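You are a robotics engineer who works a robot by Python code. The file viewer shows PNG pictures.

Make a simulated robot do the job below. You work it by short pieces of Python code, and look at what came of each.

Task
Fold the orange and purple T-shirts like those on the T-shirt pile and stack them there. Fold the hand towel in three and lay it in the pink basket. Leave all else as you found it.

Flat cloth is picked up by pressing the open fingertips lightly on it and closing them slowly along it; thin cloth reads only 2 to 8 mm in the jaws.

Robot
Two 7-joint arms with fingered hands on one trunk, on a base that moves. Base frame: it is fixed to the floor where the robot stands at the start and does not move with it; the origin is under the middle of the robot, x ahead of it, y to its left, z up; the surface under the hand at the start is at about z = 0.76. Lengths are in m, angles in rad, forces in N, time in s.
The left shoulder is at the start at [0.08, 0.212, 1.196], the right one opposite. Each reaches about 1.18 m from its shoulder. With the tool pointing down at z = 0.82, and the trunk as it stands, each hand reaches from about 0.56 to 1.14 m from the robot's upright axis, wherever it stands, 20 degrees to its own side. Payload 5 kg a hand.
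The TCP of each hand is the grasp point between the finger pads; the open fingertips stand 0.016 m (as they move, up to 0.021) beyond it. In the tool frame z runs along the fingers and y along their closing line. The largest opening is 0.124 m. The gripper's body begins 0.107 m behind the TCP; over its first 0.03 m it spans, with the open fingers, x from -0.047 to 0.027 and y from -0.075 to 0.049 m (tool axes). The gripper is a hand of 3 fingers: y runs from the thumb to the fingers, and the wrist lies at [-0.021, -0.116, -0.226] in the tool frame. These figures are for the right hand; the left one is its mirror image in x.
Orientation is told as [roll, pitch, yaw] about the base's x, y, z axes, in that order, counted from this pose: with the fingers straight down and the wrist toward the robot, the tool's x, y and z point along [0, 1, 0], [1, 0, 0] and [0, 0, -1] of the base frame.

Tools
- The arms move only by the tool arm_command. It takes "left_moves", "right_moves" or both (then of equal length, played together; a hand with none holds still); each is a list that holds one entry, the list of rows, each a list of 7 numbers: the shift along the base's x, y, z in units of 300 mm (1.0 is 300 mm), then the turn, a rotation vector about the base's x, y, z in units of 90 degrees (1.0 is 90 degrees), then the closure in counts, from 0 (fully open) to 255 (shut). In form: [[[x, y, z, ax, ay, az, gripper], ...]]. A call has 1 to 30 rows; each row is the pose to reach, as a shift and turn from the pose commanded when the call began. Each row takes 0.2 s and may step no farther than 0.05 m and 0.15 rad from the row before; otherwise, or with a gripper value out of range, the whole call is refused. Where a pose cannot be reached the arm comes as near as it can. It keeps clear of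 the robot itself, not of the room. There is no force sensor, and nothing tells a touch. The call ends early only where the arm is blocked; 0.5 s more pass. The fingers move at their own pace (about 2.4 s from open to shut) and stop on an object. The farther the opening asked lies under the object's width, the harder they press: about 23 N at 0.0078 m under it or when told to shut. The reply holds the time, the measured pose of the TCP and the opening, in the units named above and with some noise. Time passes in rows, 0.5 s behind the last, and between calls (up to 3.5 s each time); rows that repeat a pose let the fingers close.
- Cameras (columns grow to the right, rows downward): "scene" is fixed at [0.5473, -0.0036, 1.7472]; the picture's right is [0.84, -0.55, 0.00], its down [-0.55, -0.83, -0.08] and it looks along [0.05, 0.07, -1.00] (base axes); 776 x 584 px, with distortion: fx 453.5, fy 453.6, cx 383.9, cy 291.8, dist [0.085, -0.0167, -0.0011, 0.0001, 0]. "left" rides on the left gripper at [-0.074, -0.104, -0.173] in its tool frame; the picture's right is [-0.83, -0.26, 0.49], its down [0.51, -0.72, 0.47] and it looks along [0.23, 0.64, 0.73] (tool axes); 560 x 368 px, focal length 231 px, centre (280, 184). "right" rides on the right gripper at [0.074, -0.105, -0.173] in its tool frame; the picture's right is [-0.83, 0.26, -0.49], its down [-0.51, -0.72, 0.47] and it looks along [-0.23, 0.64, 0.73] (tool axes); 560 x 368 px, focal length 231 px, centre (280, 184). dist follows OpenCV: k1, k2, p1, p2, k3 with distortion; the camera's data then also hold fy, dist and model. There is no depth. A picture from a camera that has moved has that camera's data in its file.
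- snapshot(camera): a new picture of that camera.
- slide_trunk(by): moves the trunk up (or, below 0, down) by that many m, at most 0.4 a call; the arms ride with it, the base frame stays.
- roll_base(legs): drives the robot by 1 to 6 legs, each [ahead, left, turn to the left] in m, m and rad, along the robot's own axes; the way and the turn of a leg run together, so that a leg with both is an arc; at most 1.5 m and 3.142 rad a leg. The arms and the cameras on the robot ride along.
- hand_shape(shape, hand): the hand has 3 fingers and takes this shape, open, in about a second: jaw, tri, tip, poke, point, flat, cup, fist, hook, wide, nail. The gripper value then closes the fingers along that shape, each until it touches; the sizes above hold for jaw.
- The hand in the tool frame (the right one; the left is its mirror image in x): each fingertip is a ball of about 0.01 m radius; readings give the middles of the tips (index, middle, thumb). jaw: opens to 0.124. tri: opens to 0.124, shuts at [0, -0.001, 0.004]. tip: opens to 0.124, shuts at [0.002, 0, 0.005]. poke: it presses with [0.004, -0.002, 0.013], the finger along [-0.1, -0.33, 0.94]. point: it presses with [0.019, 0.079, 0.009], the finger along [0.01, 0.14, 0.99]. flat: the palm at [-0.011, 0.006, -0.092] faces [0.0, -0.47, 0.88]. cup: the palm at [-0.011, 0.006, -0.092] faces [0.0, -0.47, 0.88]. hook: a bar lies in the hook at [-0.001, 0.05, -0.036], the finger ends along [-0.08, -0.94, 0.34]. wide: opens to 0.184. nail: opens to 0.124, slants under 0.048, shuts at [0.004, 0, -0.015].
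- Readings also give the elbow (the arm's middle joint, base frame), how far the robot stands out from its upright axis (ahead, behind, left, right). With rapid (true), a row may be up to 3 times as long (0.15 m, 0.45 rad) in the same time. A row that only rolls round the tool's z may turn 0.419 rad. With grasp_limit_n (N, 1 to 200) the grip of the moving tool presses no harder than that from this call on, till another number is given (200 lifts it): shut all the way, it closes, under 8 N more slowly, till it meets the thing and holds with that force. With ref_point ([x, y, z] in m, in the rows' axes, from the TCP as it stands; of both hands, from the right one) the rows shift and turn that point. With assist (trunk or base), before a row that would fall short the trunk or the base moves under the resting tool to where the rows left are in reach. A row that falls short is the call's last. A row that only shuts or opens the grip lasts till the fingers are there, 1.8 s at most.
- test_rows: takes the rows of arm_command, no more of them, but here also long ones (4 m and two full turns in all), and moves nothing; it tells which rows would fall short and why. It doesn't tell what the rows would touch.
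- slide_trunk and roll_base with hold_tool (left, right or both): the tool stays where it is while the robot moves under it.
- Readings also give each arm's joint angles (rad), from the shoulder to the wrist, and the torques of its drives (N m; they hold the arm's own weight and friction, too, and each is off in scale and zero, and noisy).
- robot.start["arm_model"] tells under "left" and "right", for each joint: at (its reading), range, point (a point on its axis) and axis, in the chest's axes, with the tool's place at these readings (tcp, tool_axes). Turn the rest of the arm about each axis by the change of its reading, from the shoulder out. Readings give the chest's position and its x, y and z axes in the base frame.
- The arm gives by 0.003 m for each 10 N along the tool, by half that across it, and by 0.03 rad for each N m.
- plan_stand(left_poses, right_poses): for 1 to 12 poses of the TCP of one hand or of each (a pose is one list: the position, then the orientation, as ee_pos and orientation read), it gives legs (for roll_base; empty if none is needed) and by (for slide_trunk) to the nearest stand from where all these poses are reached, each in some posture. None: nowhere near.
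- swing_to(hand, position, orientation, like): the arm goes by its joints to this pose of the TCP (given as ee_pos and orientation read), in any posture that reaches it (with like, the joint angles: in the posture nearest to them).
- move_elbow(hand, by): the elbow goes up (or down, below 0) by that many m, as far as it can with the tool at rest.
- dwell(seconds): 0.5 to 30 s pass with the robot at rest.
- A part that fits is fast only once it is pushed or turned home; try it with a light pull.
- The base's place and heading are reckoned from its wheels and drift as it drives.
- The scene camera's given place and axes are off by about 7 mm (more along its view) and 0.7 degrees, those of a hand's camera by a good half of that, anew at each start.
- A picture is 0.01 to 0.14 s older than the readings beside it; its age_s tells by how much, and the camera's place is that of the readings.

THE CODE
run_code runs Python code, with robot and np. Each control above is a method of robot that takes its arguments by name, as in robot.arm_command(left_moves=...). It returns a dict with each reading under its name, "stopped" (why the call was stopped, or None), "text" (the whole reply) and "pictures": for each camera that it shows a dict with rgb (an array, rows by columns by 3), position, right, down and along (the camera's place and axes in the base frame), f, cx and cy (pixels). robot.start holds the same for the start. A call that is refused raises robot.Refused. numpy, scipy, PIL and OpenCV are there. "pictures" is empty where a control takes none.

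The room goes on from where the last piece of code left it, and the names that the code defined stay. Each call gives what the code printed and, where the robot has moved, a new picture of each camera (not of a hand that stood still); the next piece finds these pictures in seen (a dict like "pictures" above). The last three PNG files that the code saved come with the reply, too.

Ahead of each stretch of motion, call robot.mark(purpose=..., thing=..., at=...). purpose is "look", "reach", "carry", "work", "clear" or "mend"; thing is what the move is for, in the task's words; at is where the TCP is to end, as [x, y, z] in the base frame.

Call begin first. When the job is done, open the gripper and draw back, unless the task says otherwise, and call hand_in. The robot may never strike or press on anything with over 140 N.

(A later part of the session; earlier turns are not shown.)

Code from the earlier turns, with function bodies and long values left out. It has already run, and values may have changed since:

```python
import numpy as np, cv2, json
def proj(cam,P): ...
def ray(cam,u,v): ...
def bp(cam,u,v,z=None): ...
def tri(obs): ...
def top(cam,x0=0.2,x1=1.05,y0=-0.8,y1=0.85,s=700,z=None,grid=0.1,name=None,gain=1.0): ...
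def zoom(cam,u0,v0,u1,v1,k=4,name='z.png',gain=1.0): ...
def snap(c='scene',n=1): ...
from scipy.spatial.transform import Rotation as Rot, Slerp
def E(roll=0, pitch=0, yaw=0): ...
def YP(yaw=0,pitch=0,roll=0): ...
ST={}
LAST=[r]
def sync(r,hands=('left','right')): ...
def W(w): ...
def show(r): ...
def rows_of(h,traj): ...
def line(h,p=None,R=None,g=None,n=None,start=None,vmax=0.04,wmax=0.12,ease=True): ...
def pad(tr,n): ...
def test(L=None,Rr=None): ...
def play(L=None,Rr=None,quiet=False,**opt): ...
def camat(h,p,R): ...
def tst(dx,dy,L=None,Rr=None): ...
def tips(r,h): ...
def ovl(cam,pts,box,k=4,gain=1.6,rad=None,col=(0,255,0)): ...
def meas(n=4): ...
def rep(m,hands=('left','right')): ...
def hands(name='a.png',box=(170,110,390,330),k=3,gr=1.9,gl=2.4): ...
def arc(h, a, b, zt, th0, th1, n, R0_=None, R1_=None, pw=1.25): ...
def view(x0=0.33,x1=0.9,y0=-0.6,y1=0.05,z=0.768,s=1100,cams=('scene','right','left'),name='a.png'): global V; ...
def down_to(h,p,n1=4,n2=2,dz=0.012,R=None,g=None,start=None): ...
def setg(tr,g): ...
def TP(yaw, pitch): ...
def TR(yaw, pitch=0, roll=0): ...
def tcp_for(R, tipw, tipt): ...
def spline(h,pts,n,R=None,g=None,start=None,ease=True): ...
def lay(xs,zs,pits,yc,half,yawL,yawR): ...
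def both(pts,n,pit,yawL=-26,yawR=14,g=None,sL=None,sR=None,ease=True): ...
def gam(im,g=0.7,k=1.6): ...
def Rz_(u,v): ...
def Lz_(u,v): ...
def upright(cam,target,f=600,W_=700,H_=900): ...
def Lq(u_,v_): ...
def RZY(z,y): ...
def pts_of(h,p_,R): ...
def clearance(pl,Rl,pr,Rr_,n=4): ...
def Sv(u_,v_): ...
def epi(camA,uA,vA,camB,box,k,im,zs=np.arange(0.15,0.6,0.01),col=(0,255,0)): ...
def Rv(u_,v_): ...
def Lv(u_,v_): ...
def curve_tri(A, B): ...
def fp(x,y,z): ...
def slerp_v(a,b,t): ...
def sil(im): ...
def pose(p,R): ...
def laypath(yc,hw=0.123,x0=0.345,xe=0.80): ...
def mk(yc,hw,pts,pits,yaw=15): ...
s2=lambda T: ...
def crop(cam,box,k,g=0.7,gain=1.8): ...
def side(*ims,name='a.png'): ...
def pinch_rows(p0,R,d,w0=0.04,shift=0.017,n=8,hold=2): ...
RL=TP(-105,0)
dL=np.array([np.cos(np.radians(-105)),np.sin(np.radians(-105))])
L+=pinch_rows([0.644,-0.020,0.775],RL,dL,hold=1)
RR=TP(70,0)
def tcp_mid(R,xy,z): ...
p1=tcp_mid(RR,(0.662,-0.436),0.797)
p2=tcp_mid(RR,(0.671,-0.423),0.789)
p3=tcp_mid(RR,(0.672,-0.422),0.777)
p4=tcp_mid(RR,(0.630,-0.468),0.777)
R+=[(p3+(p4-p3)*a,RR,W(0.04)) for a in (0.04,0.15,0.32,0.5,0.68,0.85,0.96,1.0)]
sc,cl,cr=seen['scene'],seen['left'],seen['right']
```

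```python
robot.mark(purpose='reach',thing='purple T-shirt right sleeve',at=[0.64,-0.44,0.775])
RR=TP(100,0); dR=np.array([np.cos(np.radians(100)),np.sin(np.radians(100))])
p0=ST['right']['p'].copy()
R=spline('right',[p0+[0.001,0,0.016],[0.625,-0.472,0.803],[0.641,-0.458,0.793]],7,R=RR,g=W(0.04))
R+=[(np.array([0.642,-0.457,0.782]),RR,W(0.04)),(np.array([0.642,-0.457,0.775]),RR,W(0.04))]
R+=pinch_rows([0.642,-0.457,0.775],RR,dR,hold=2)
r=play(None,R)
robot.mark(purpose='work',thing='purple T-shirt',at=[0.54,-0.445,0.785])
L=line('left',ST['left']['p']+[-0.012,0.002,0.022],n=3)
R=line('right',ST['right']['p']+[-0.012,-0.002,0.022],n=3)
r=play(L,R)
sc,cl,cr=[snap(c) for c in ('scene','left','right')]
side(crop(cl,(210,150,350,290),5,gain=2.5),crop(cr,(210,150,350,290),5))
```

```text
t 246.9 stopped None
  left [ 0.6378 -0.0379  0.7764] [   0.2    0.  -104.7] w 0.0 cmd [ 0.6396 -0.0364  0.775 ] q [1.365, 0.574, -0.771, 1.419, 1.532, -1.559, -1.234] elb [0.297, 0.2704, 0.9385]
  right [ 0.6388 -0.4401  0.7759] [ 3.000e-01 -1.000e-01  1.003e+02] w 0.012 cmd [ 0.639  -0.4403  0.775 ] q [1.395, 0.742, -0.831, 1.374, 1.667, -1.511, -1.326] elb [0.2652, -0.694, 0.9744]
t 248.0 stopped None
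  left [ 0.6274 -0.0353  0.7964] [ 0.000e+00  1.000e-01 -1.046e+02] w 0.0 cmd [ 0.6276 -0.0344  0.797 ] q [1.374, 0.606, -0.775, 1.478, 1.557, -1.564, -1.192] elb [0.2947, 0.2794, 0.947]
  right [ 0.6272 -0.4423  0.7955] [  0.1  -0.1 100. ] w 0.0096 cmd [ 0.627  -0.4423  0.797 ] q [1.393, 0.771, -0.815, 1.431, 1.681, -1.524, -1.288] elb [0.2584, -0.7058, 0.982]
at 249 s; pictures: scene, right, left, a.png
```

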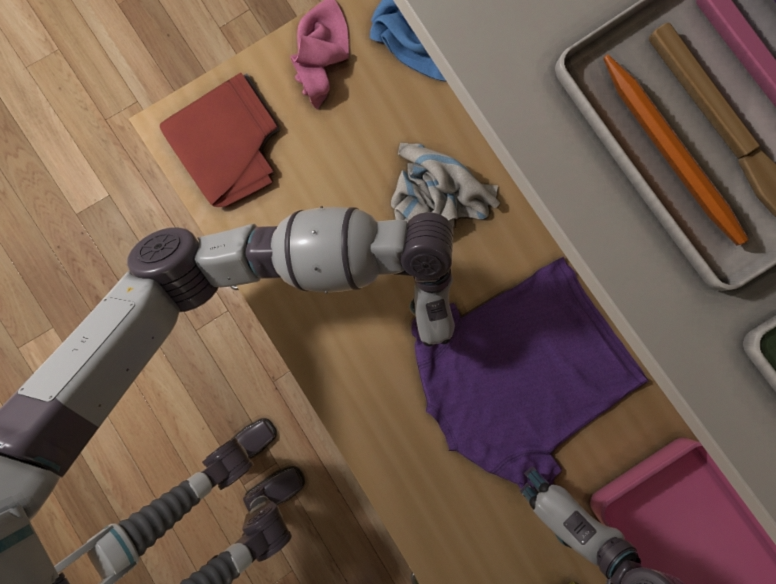

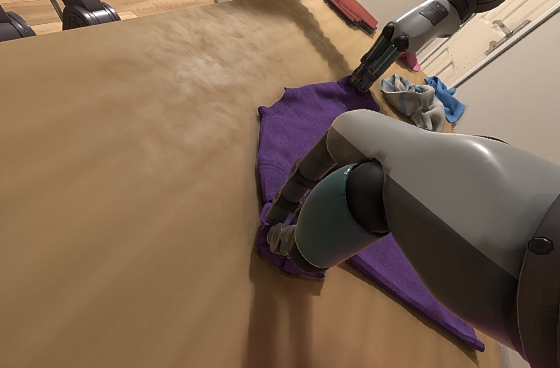

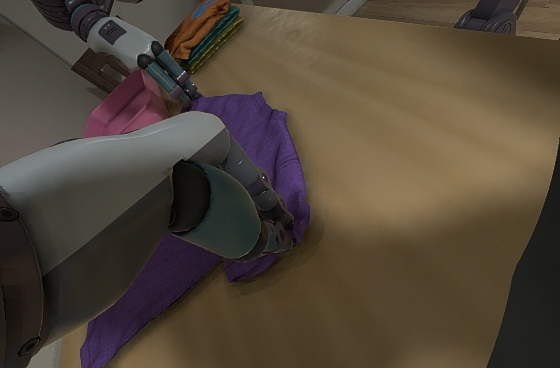

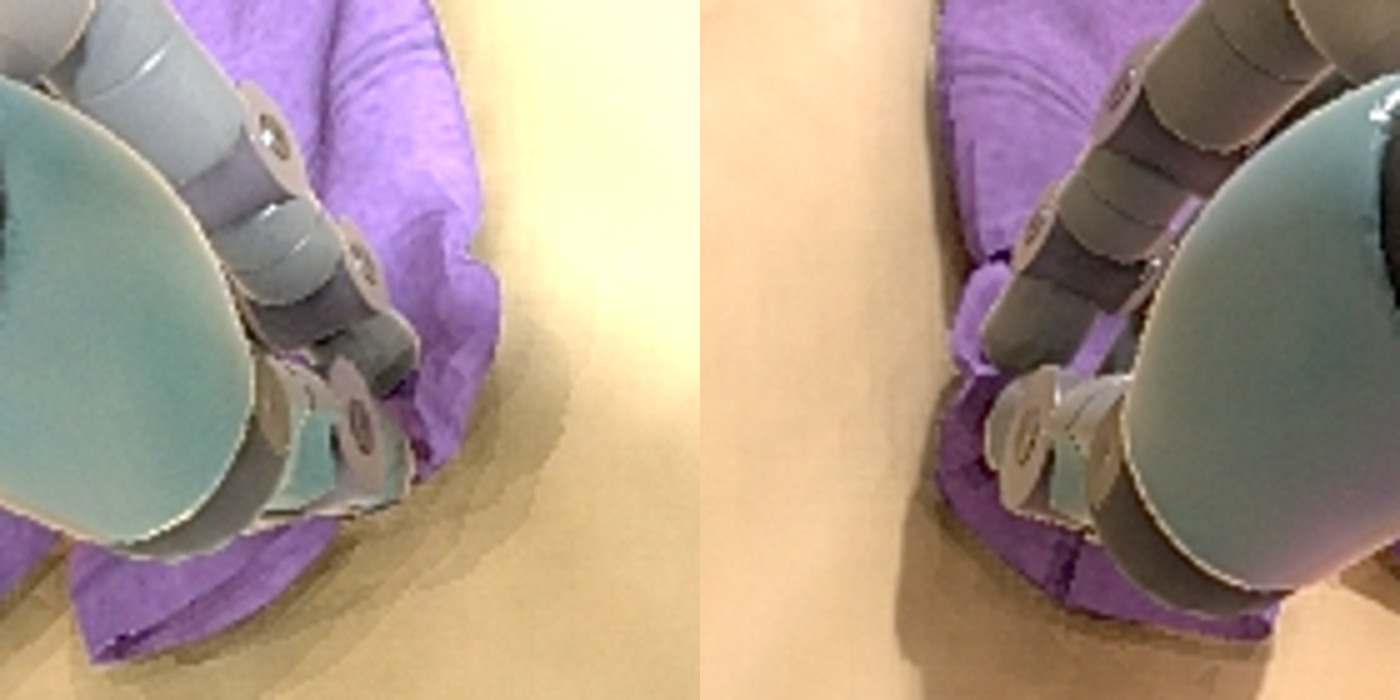

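```python
robot.mark(purpose='work',thing='purple T-shirt',at=[0.537,-0.445,0.783])
pl=ST['left']['p'].copy(); pr=ST['right']['p'].copy()
L=spline('left',[pl+[-0.05,0.001,0.0],pl+[-0.09,0.002,-0.012]],7)
R=spline('right',[pr+[-0.05,-0.002,0.0],pr+[-0.092,-0.003,-0.012]],7)
r=play(L,R)
robot.mark(purpose='clear',thing='purple T-shirt left sleeve',at=[0.53,0.0,0.85])
p=ST['left']['p'].copy(); RL=ST['left']['R']; o=-np.array([dL[0],dL[1],0])
L=[(p+o*0.012*a+[0,0,0.002*a],RL,255+(W(0.04)-255)*a) for a in (0.33,0.67,1)]
L+=[(p+o*0.016+[0,0,0.006],RL,W(0.04)),(p+o*0.018+[0,0,0.025],RL,W(0.04)),(p+o*0.015+[0.008,0,0.06],RL,W(0.04))]
r=play(L,None)
view(0.38,0.93,-0.52,0.08,0.768,1000)
```

```text
t 250.5 stopped None
  left [ 0.5362 -0.0326  0.7859] [ 1.000e-01  1.000e-01 -1.046e+02] w 0.0 cmd [ 0.5376 -0.0324  0.785 ] q [1.225, 0.726, -0.744, 1.754, 1.557, -1.506, -1.082] elb [0.2309, 0.331, 0.9284]
  right [ 0.535  -0.4452  0.7843] [  0.1  -0.1 100. ] w 0.0095 cmd [ 0.535  -0.4453  0.785 ] q [1.243, 0.93, -0.789, 1.71, 1.712, -1.428, -1.204] elb [0.1847, -0.76, 0.9807]
t 252.2 stopped None
  left [ 0.5503 -0.0173  0.8448] [ 0.000e+00  1.000e-01 -1.047e+02] w 0.0401 cmd [ 0.5495 -0.0179  0.845 ] q [1.297, 0.735, -0.709, 1.754, 1.614, -1.58, -1.047] elb [0.25, 0.3328, 0.9511]
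  right [ 0.535  -0.4453  0.7841] [  0.2  -0.1 100. ] w 0.0095 cmd [ 0.535  -0.4453  0.785 ] q [1.244, 0.929, -0.789, 1.709, 1.712, -1.428, -1.204] elb [0.1879, -0.7627, 0.9769]
at 252 s; pictures: scene, right, left, a.png
```

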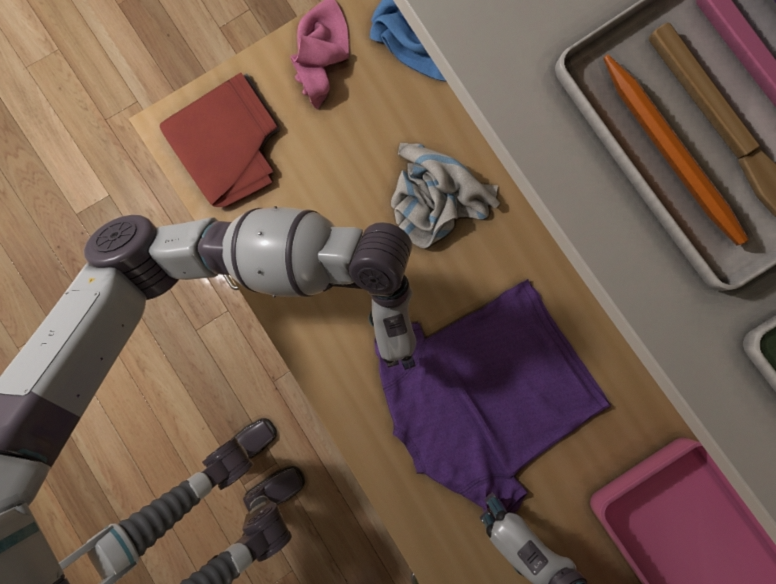

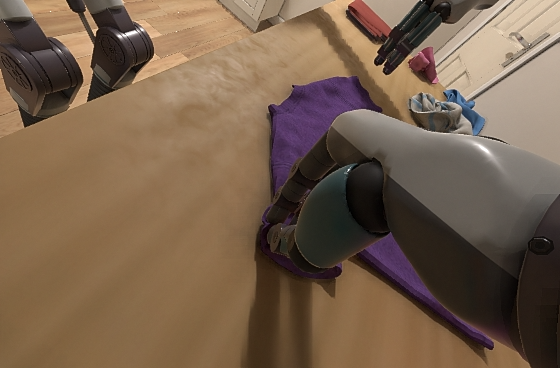

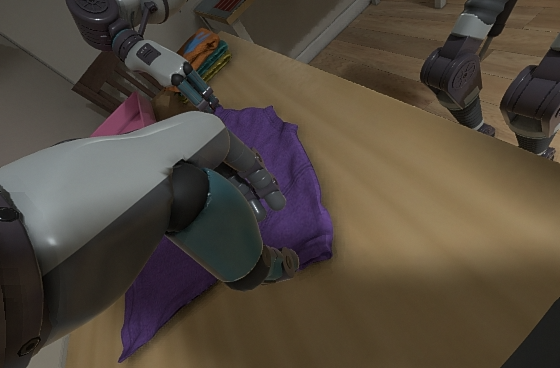

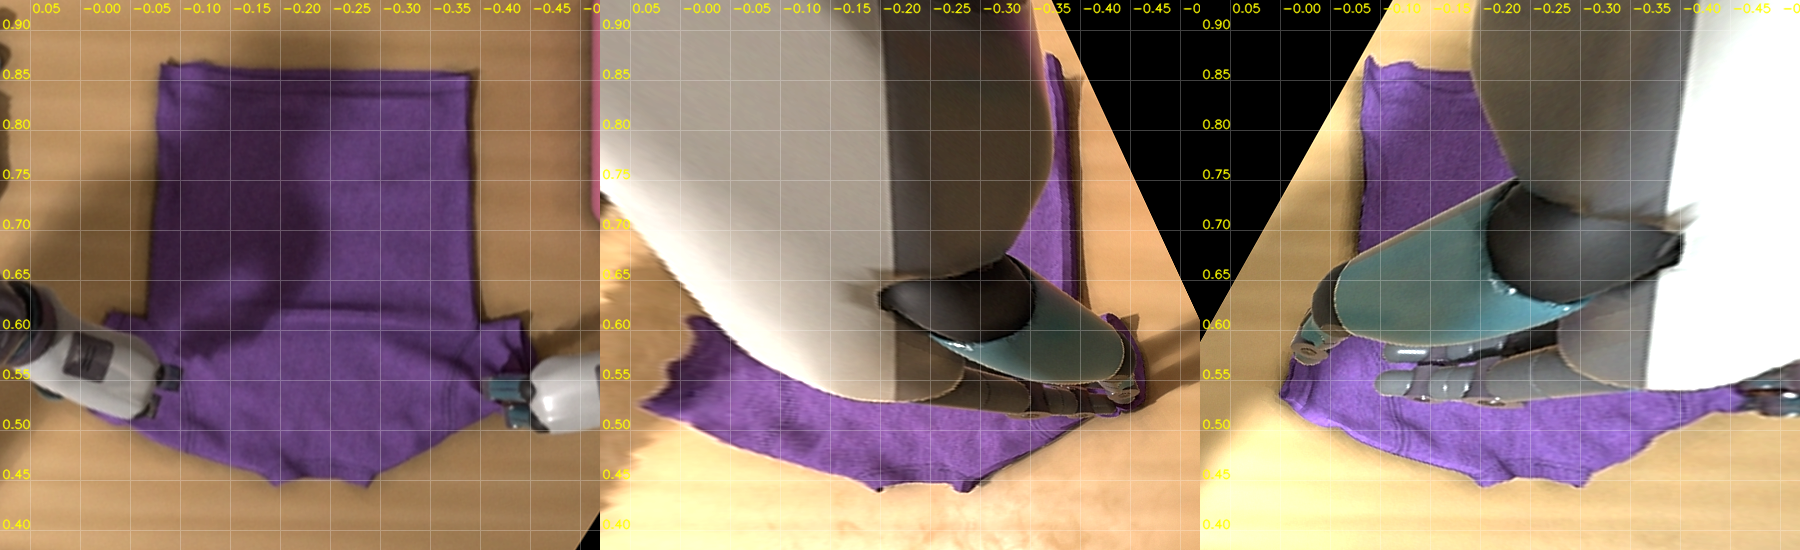

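```python
robot.mark(purpose='reach',thing='purple T-shirt hem corner',at=[0.835,-0.366,0.775])
RL=TP(-90,0)
L=spline('left',[[0.66,-0.14,0.875],[0.79,-0.32,0.85],[0.834,-0.381,0.80]],15,R=RL,g=W(0.04))
L+=[(np.array([0.835,-0.383,0.784]),RL,W(0.04)),(np.array([0.835,-0.383,0.775]),RL,W(0.04))]
L+=pinch_rows([0.835,-0.383,0.775],RL,[0,1],hold=2)
test(L,None)
r=play(L,None)
side(crop(snap('left'),(210,150,350,290),5,gain=2.5),crop(snap('right'),(400,228,540,368),5))
```

```text
left hand would fall short: row 14, 15, 16, 17, 18, 19, 20, 21, 22, 23, 24, 25, 26, 27 (row 14: the arm is stretched; short by 0.017 m and 0.017 rad; the last pose is in reach with the trunk moved by -0.1 m; with assist the robot looks for a place from which the rows are in reach)
left fingertips at the last pose, as now bent (base frame): [[0.827, -0.398, 0.77], [0.851, -0.397, 0.77], [0.835, -0.337, 0.772]]
t 256.1 stopped None
  left [ 0.8154 -0.3595  0.8203] [  0.1  -0.1 -91.2] w 0.0402 cmd [ 0.835 -0.366  0.775] q [1.866, -0.218, -0.935, 0.204, 1.487, -1.272, -1.33] elb [0.4259, -0.1038, 1.1104]
  right [ 0.5351 -0.445   0.7843] [-1.000e-01 -3.000e-01  1.001e+02] w 0.0095 cmd [ 0.535  -0.4453  0.785 ] q [1.241, 0.932, -0.784, 1.712, 1.716, -1.422, -1.21] elb [0.1839, -0.7621, 0.9814]
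at 256 s; pictures: scene, left, a.png
```

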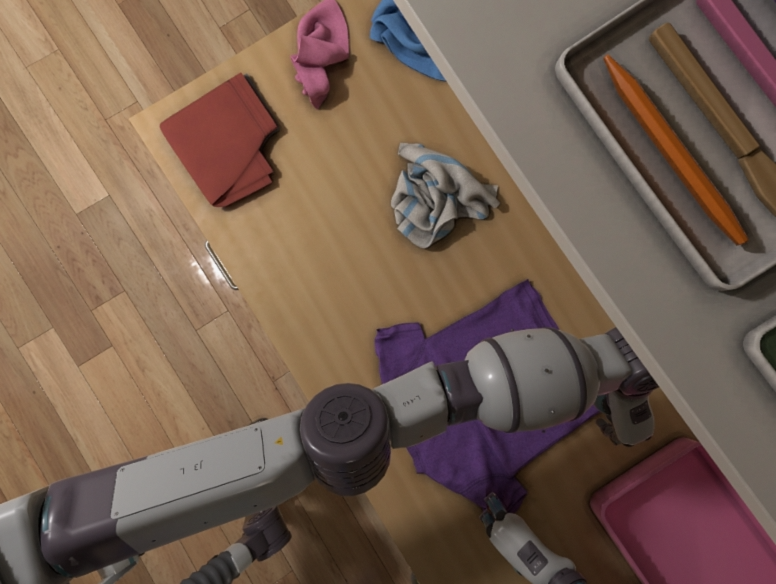

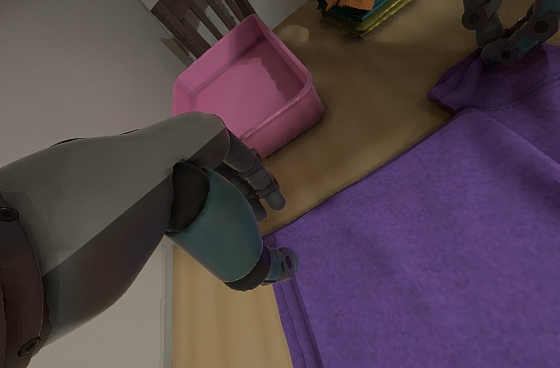

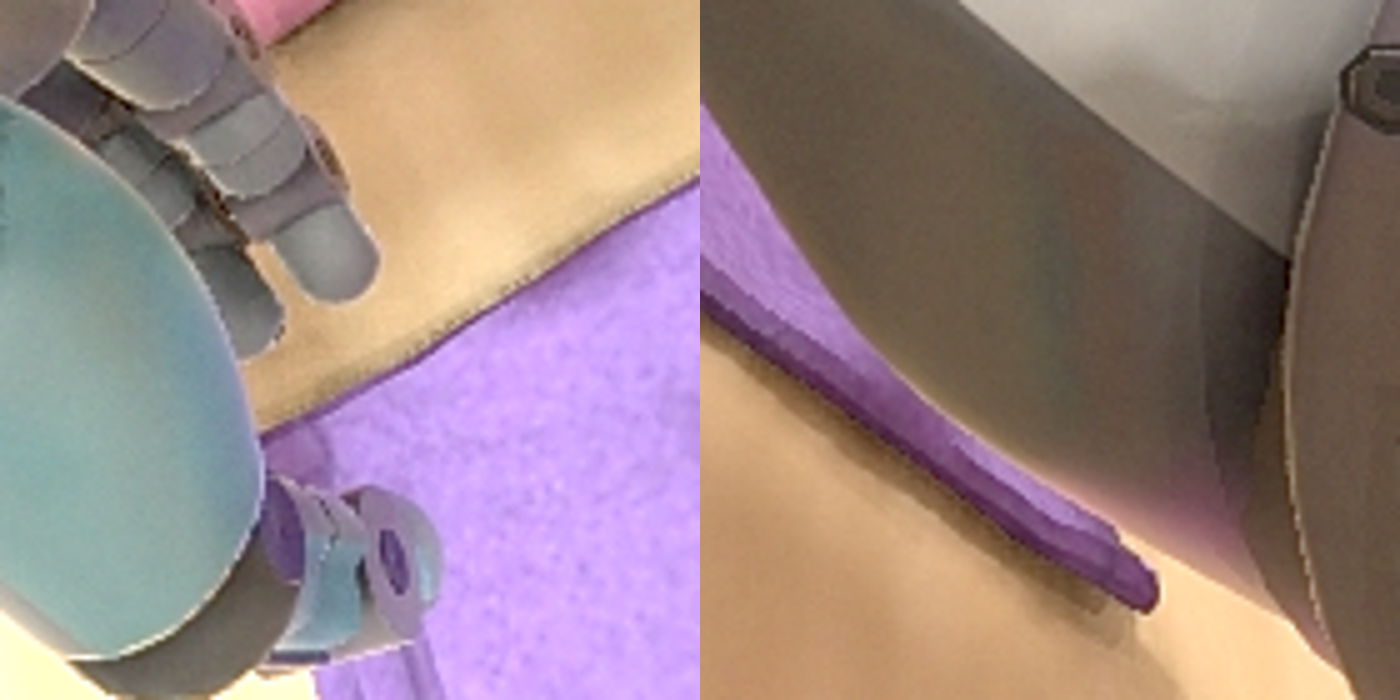

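```python
r=LAST[0]; 
g_r=ST['right']['g']; pr_=ST['right']['p'].copy(); Rr_=ST['right']['R']
sync(r,hands=('left',)); ST['left']['g']=W(0.04); print(ST['left'])
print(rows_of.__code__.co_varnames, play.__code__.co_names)
P=lambda x,y,z,yaw,pit=0:(np.array([x,y,z]),TP(yaw,pit))
Lk=[P(0.835,-0.383,0.775,-90),P(0.835,-0.25,0.80,-90),P(0.835,-0.085,0.775,-90),P(0.835,-0.2,0.80,-90),P(0.85,-0.177,0.777,-20),P(0.65,-0.177,0.925,-20,-15),P(0.455,-0.177,0.797,-20,-30)]
Rk=[P(0.535,-0.445,0.785,100),P(0.535,-0.2,0.80,90),P(0.545,-0.01,0.775,85),P(0.545,-0.28,0.80,90),P(0.85,-0.297,0.777,20),P(0.65,-0.297,0.925,20,-15),P(0.455,-0.297,0.797,20,-30)]
for dx,dy in [(0.02,-0.09),(0.04,-0.06),(0.05,-0.09)]:
    print(dx,dy); tst(dx,dy,Lk,Rk)
```

```text
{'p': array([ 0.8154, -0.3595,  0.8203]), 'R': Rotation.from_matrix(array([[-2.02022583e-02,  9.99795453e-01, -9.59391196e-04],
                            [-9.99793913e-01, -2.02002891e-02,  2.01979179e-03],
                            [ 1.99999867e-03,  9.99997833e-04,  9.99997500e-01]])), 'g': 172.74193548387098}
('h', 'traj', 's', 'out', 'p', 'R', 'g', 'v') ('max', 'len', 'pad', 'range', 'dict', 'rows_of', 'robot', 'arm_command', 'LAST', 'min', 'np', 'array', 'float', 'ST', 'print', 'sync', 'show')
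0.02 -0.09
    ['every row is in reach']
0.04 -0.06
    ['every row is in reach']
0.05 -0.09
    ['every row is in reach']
at 256 s; pictures: scene
```

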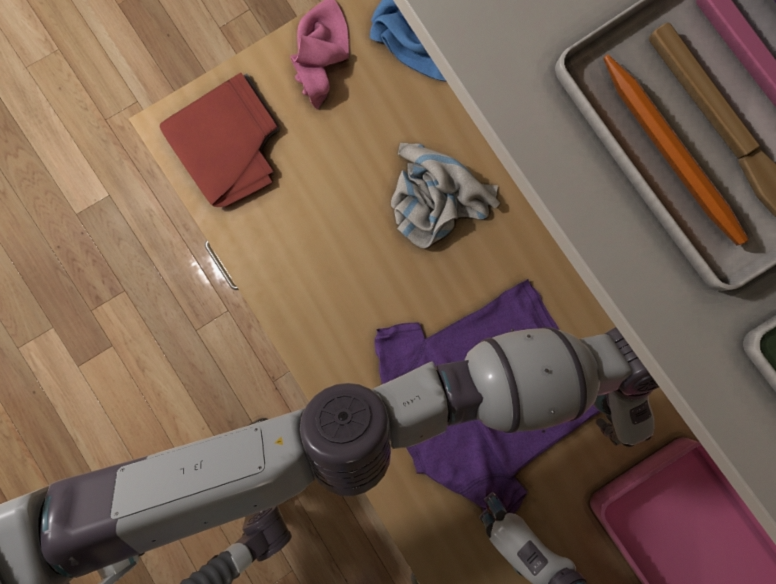

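```python
def ok_rows(L=None,Rr=None):
    n=max(len(L or []),len(Rr or [])); kw={}
    if n>30: 
        idx=np.unique(np.linspace(0,n-1,30).round().astype(int))
    else: idx=np.arange(n)
    if L: T=pad(L,n); kw['left_moves']=[rows_of('left',[T[i] for i in idx])]
    if Rr: T=pad(Rr,n); kw['right_moves']=[rows_of('right',[T[i] for i in idx])]
    t=robot.test_rows(**kw)['text']
    good='every row is in reach' in t
    if not good: print(t)
    return good
def go(L=None,Rr=None,**opt):
    if not ok_rows(L,Rr): raise RuntimeError('not in reach; nothing moved')
    return play(L,Rr,**opt)
robot.mark(purpose='reach',thing='purple T-shirt hem corner',at=[0.835,-0.366,0.775])
r=robot.roll_base(legs=[[0.04,-0.085,0]],hold_tool='both'); LAST[0]=r
gl,gr=ST['left']['g'],ST['right']['g']; sync(r); ST['left']['g']=gl; ST['right']['g']=gr
print(r['stopped'],r['robot x, y, heading'],r['left_ee_pos'],r['right_ee_pos'],r['left_width'],r['right_width'])
view(0.38,0.93,-0.52,0.08,0.768,1000) if False else None
```

```text
None [-0.0702, -0.2638, -0.004] [0.8156, -0.3547, 0.8208] [0.5354, -0.4419, 0.7851] 0.0402 0.0095
at 259 s; pictures: scene, left
```

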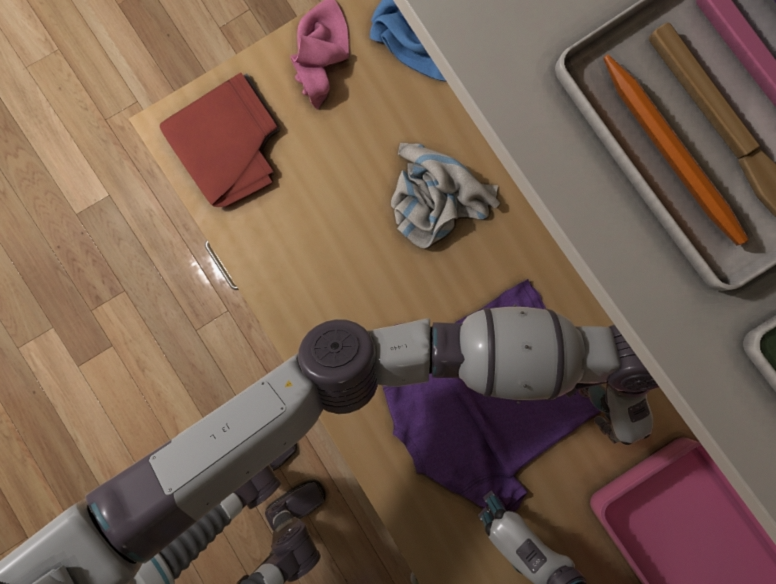

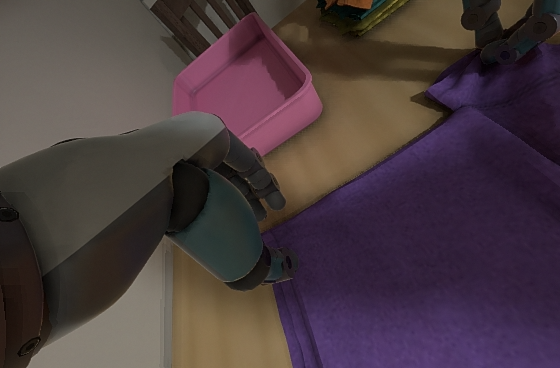

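```python
cl=seen['left']
e=[bp(cl,u,v,0.769) for u,v in [(270,234),(300,218),(400,154),(275,290),(290,365)]]; print(np.round(e,3))
ye=e[0][1]; xh=e[3][0]
p0=np.array([xh-0.026,ye+0.010,0.775]); print(p0)
assert abs(p0[0]-0.835)<0.012 and abs(p0[1]+0.383)<0.012
L=down_to('left',p0,n1=3,n2=2,R=RL,g=W(0.04))
L+=pinch_rows(p0,RL,[0,1],hold=2)
r=go(L,None)
side(crop(snap('left'),(210,150,350,290),5,gain=2.5),crop(snap('right'),(400,228,540,368),5))
```

```text
[[ 0.845 -0.387  0.769]
 [ 0.803 -0.385  0.769]
 [ 0.677 -0.392  0.769]
 [ 0.857 -0.325  0.769]
 [ 0.861 -0.263  0.769]]
[ 0.83134946 -0.37667532  0.775     ]
t 262.5 stopped None
  left [ 0.8308 -0.3614  0.7784] [  0.2   0.2 -90. ] w 0.0 cmd [ 0.8313 -0.3597  0.775 ] q [1.679, 0.068, -0.986, 0.712, 1.466, -1.274, -1.138] elb [0.4582, -0.0501, 1.0215]
  right [ 0.535  -0.4418  0.7855] [-1.000e-01 -3.000e-01  1.002e+02] w 0.0095 cmd [ 0.5354 -0.4419  0.7851] q [1.223, 0.883, -0.833, 1.868, 1.63, -1.354, -1.028] elb [0.2323, -0.8304, 0.9648]
at 263 s; pictures: scene, left, a.png
```

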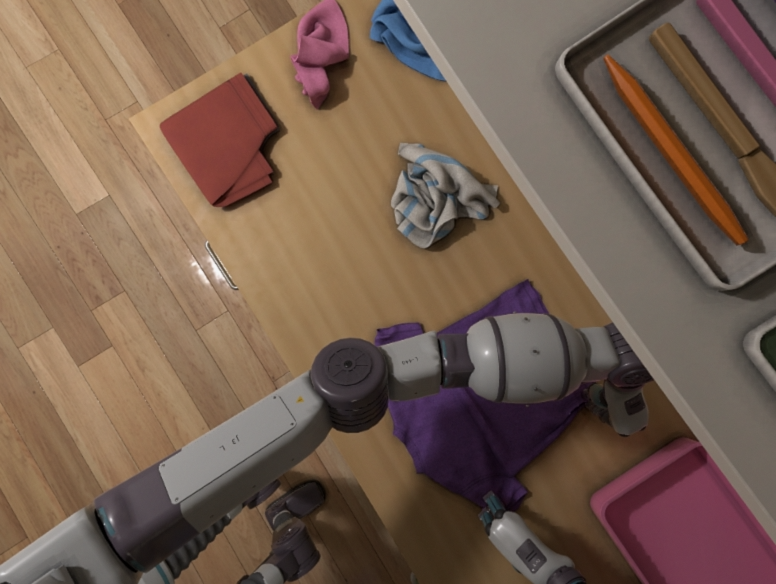

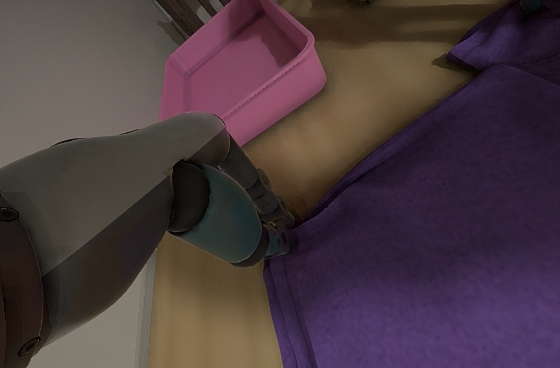

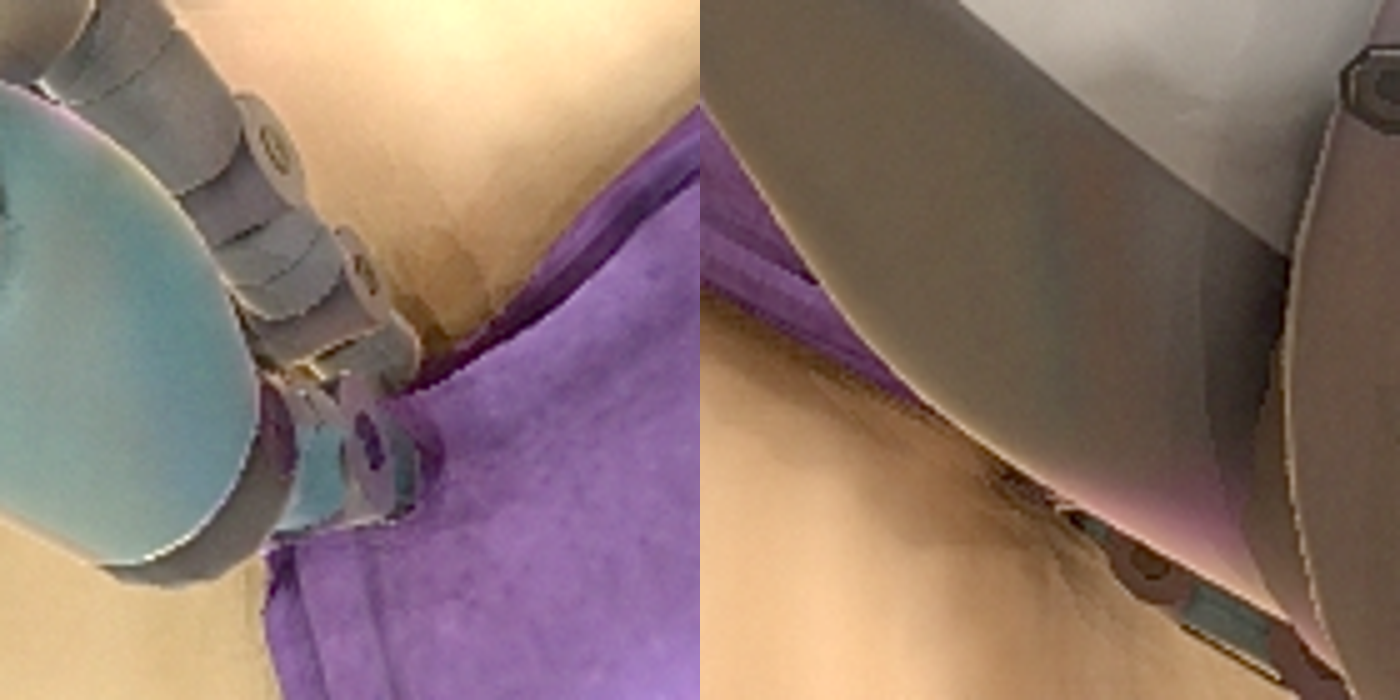

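```python
def farc(a,b,zt,R0,R1,ths,g=255):
    a=np.array(a,float); b=np.array(b,float); out=[]; rv=(R1*R0.inv()).as_rotvec()
    for t in ths:
        s=(1-np.cos(np.pi*t))/2
        p=a+(b-a)*s; p[2]=a[2]+(b[2]-a[2])*s+(zt-(a[2]+b[2])/2)*np.sin(np.pi*t)**1.15 if t<1 else b[2]
        out.append((p,Rot.from_rotvec(rv*t)*R0,g))
    return out
robot.mark(purpose='work',thing='purple T-shirt right side fold',at=[0.535,-0.208,0.795])
aL=ST['left']['p'].copy(); aR=ST['right']['p'].copy(); R0R=ST['right']['R']
bL=[0.831,-0.272,0.79]; bR=[0.535,-0.208,0.795]
ths=[0.04,0.11,0.19,0.27,0.35,0.42]
L=farc(aL,bL,0.822,RL,RL,ths); R=farc(aR,bR,0.885,R0R,TP(86,0),ths)
r=go(L,R)
side(crop(snap('left'),(210,130,380,300),4,gain=2.5),crop(snap('right'),(210,130,380,300),4))
```

```text
t 264.5 stopped None
  left [ 0.8314 -0.3266  0.8199] [  0.1   0.1 -90. ] w 0.0 cmd [ 0.8312 -0.3267  0.8187] q [1.702, 0.148, -0.986, 0.82, 1.497, -1.326, -1.087] elb [0.4577, -0.0121, 1.033]
  right [ 0.5351 -0.3559  0.8796] [-0.1  0.  94.5] w 0.0095 cmd [ 0.5352 -0.354   0.8803] q [1.361, 0.771, -0.834, 1.981, 1.564, -1.401, -0.672] elb [0.2898, -0.7883, 0.9731]
at 265 s; pictures: scene, right, left, a.png
```

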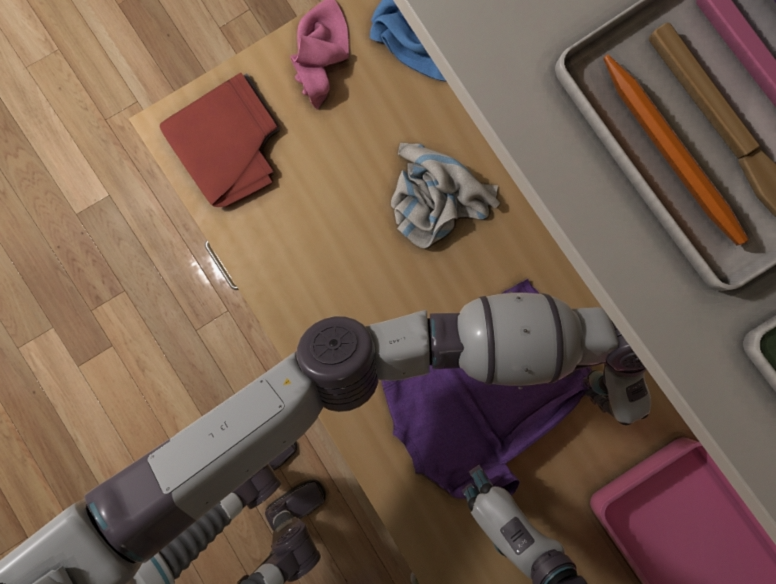

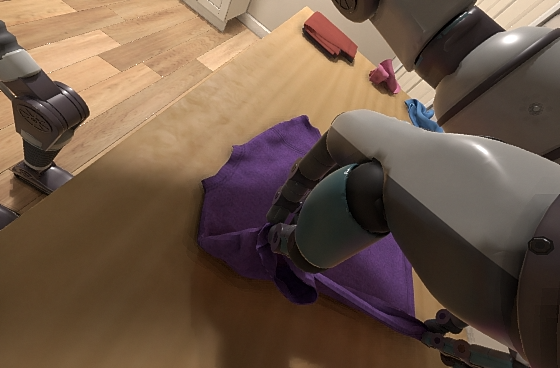

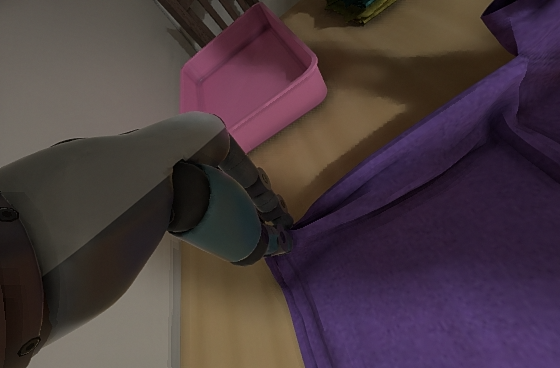

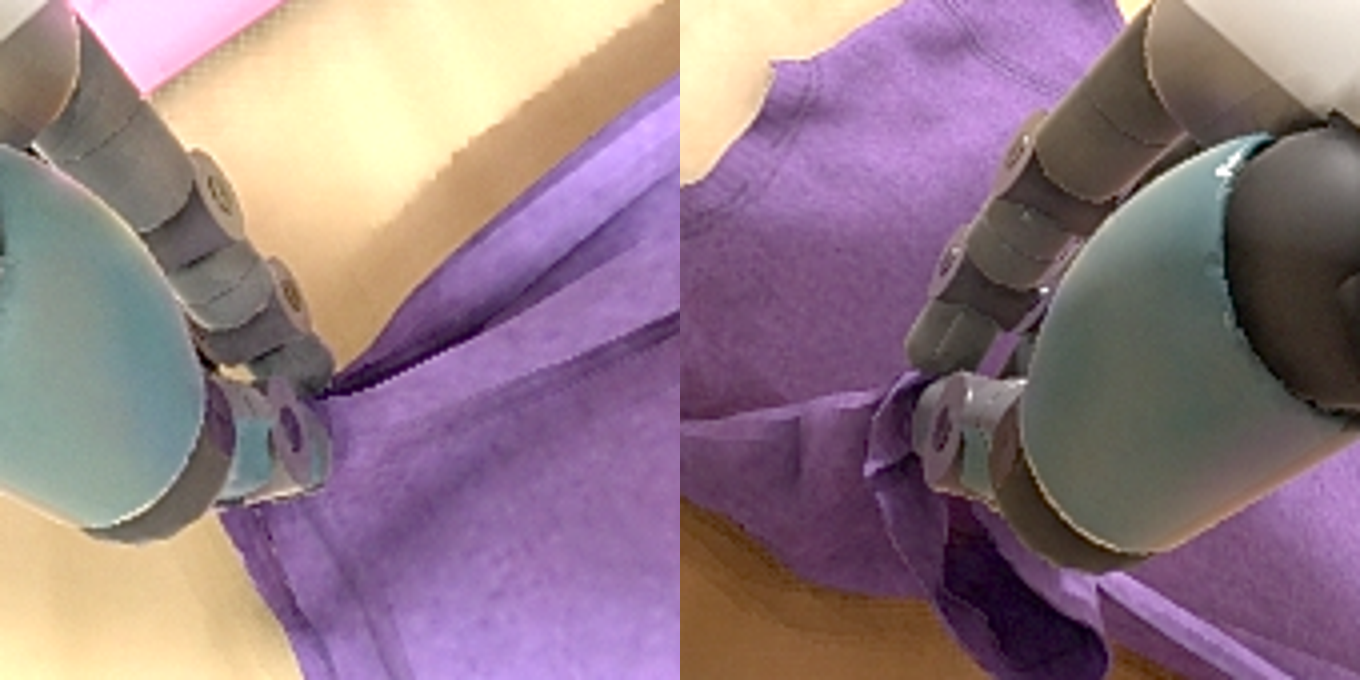

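```python
ths=[0.5,0.58,0.66,0.74,0.82,0.89,0.95,1.0]
bL=[0.831,-0.262,0.792]
L=farc(aL,bL,0.824,RL,RL,ths); R=farc(aR,bR,0.885,R0R,TP(86,0),ths)
r=go(L,R)
view(0.38,0.93,-0.45,0.05,0.772,1100)
```

```text
t 267.1 stopped None
  left [ 0.8308 -0.2633  0.7918] [  0.1   0.1 -90. ] w 0.0 cmd [ 0.831 -0.262  0.792] q [1.653, 0.232, -0.955, 0.855, 1.501, -1.344, -1.15] elb [0.4441, 0.0256, 1.0139]
  right [ 0.5348 -0.2086  0.7947] [ 0.2  0.1 86.3] w 0.0095 cmd [ 0.535 -0.208  0.795] q [1.323, 0.532, -0.998, 1.915, 1.232, -1.269, -0.41] elb [0.3254, -0.6945, 0.9101]
at 267 s; pictures: scene, right, left, a.png
```

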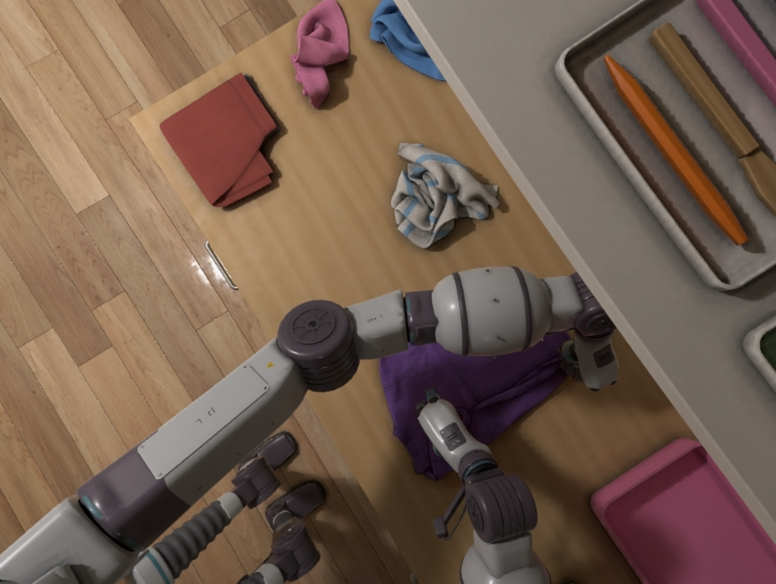

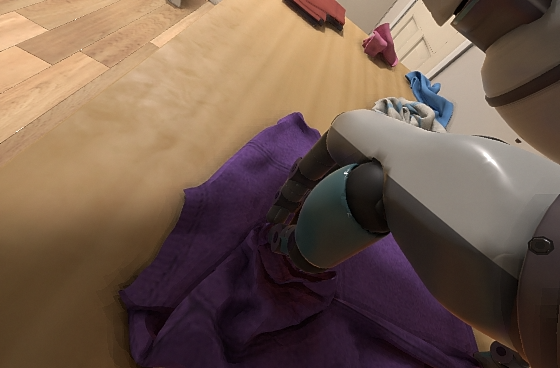

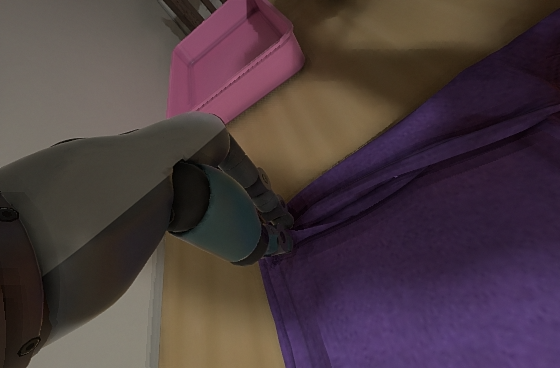

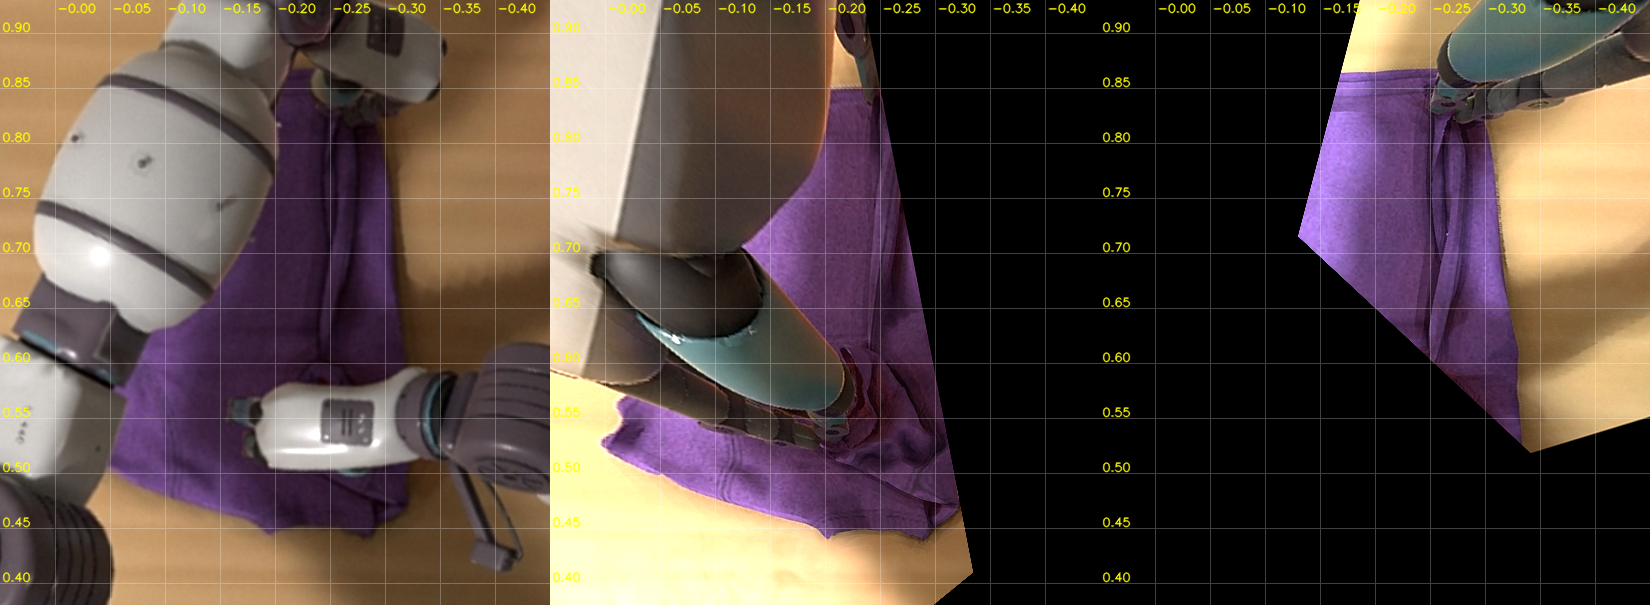

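```python
def release(h,d,w=0.04,s1=0.02,s2=0.03,up=0.05,start=None):
    p,Rk=(ST[h]['p'].copy(),ST[h]['R']) if start is None else (start[0].copy(),start[1])
    d=np.array([d[0],d[1],0.])
    T=[(p+d*s1*a,Rk,255+(W(w)-255)*a) for a in (0.25,0.5,0.75,1)]
    T+=[(p+d*(s1+s2*0.45),Rk,W(w)),(p+d*(s1+s2*0.85)+[0,0,0.002],Rk,W(w)),(p+d*(s1+s2)+[0,0,0.014],Rk,W(w)),(p+d*(s1+s2+0.005)+[0,0,up],Rk,W(w))]
    return T
L=line('left',[0.831,-0.284,0.792],n=3); R=[(ST['right']['p'].copy(),ST['right']['R'],255)]*3
r=go(L,None,quiet=True)
robot.mark(purpose='clear',thing='purple T-shirt',at=[0.535,-0.153,0.845])
r=go(release('left',[0,1],s2=0.035),release('right',[0,1]))
view(0.38,0.93,-0.45,0.05,0.772,1100)
```

```text
t 270.4 stopped None
  left [ 0.8306 -0.224   0.84  ] [  0.1   0.2 -90. ] w 0.0386 cmd [ 0.831 -0.224  0.842] q [1.682, 0.304, -0.934, 0.932, 1.529, -1.408, -1.119] elb [0.441, 0.0601, 1.0297]
  right [ 0.5359 -0.1526  0.8446] [ 0.2  0.1 86.3] w 0.0402 cmd [ 0.535 -0.153  0.845] q [1.408, 0.426, -1.016, 1.902, 1.215, -1.328, -0.302] elb [0.3659, -0.6457, 0.926]
at 270 s; pictures: scene, right, left, a.png
```

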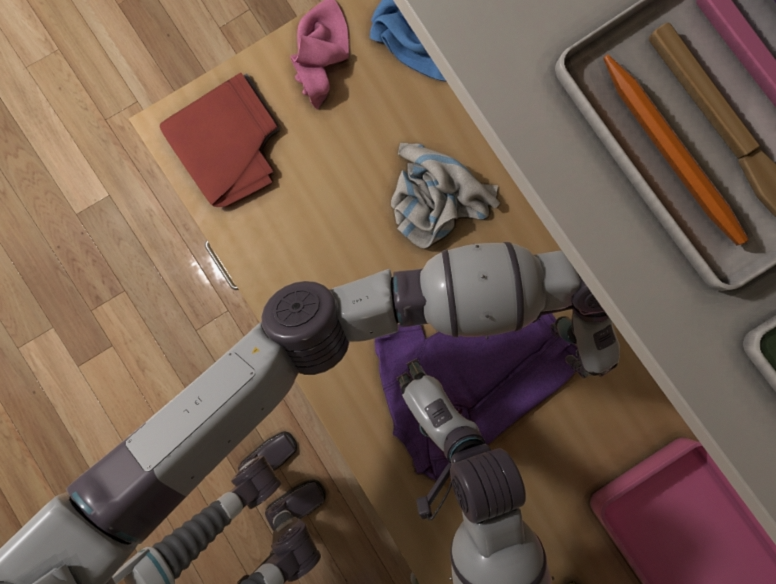

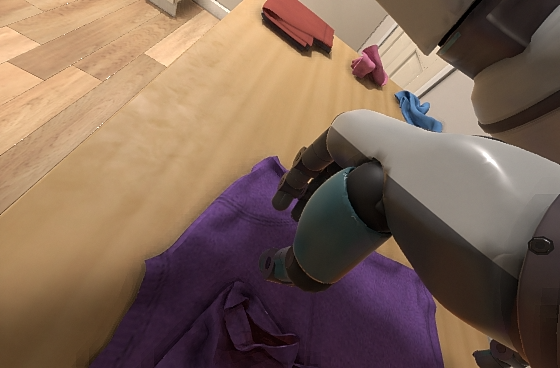

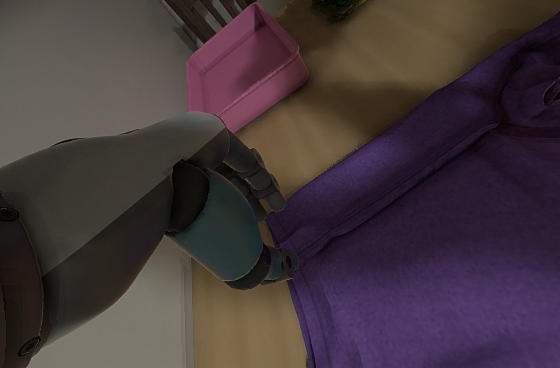

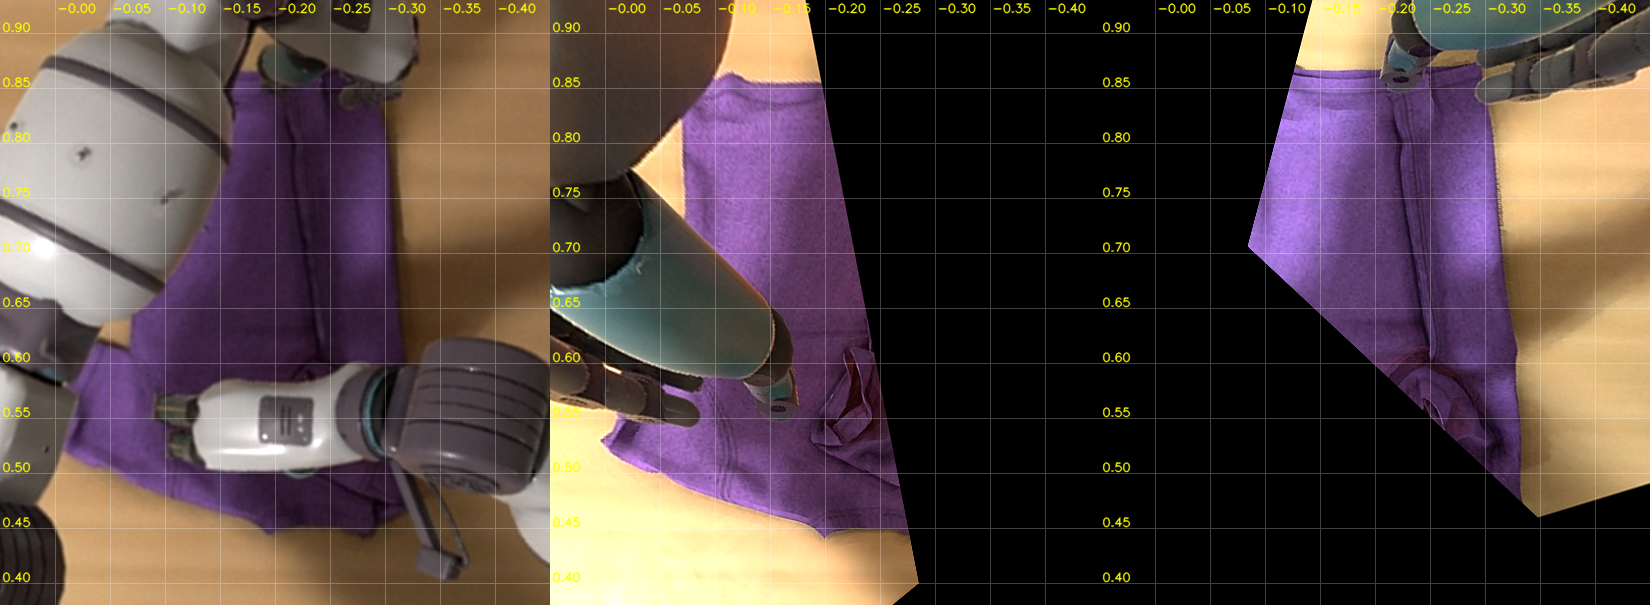

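```python
sc,cl,cr=seen['scene'],seen['left'],seen['right']
side(crop(cr,(150,248,330,368),5,gain=2.6),crop(cl,(440,0,560,150),5,gain=3.2))
```

```text
at 270 s; pictures: a.png
```

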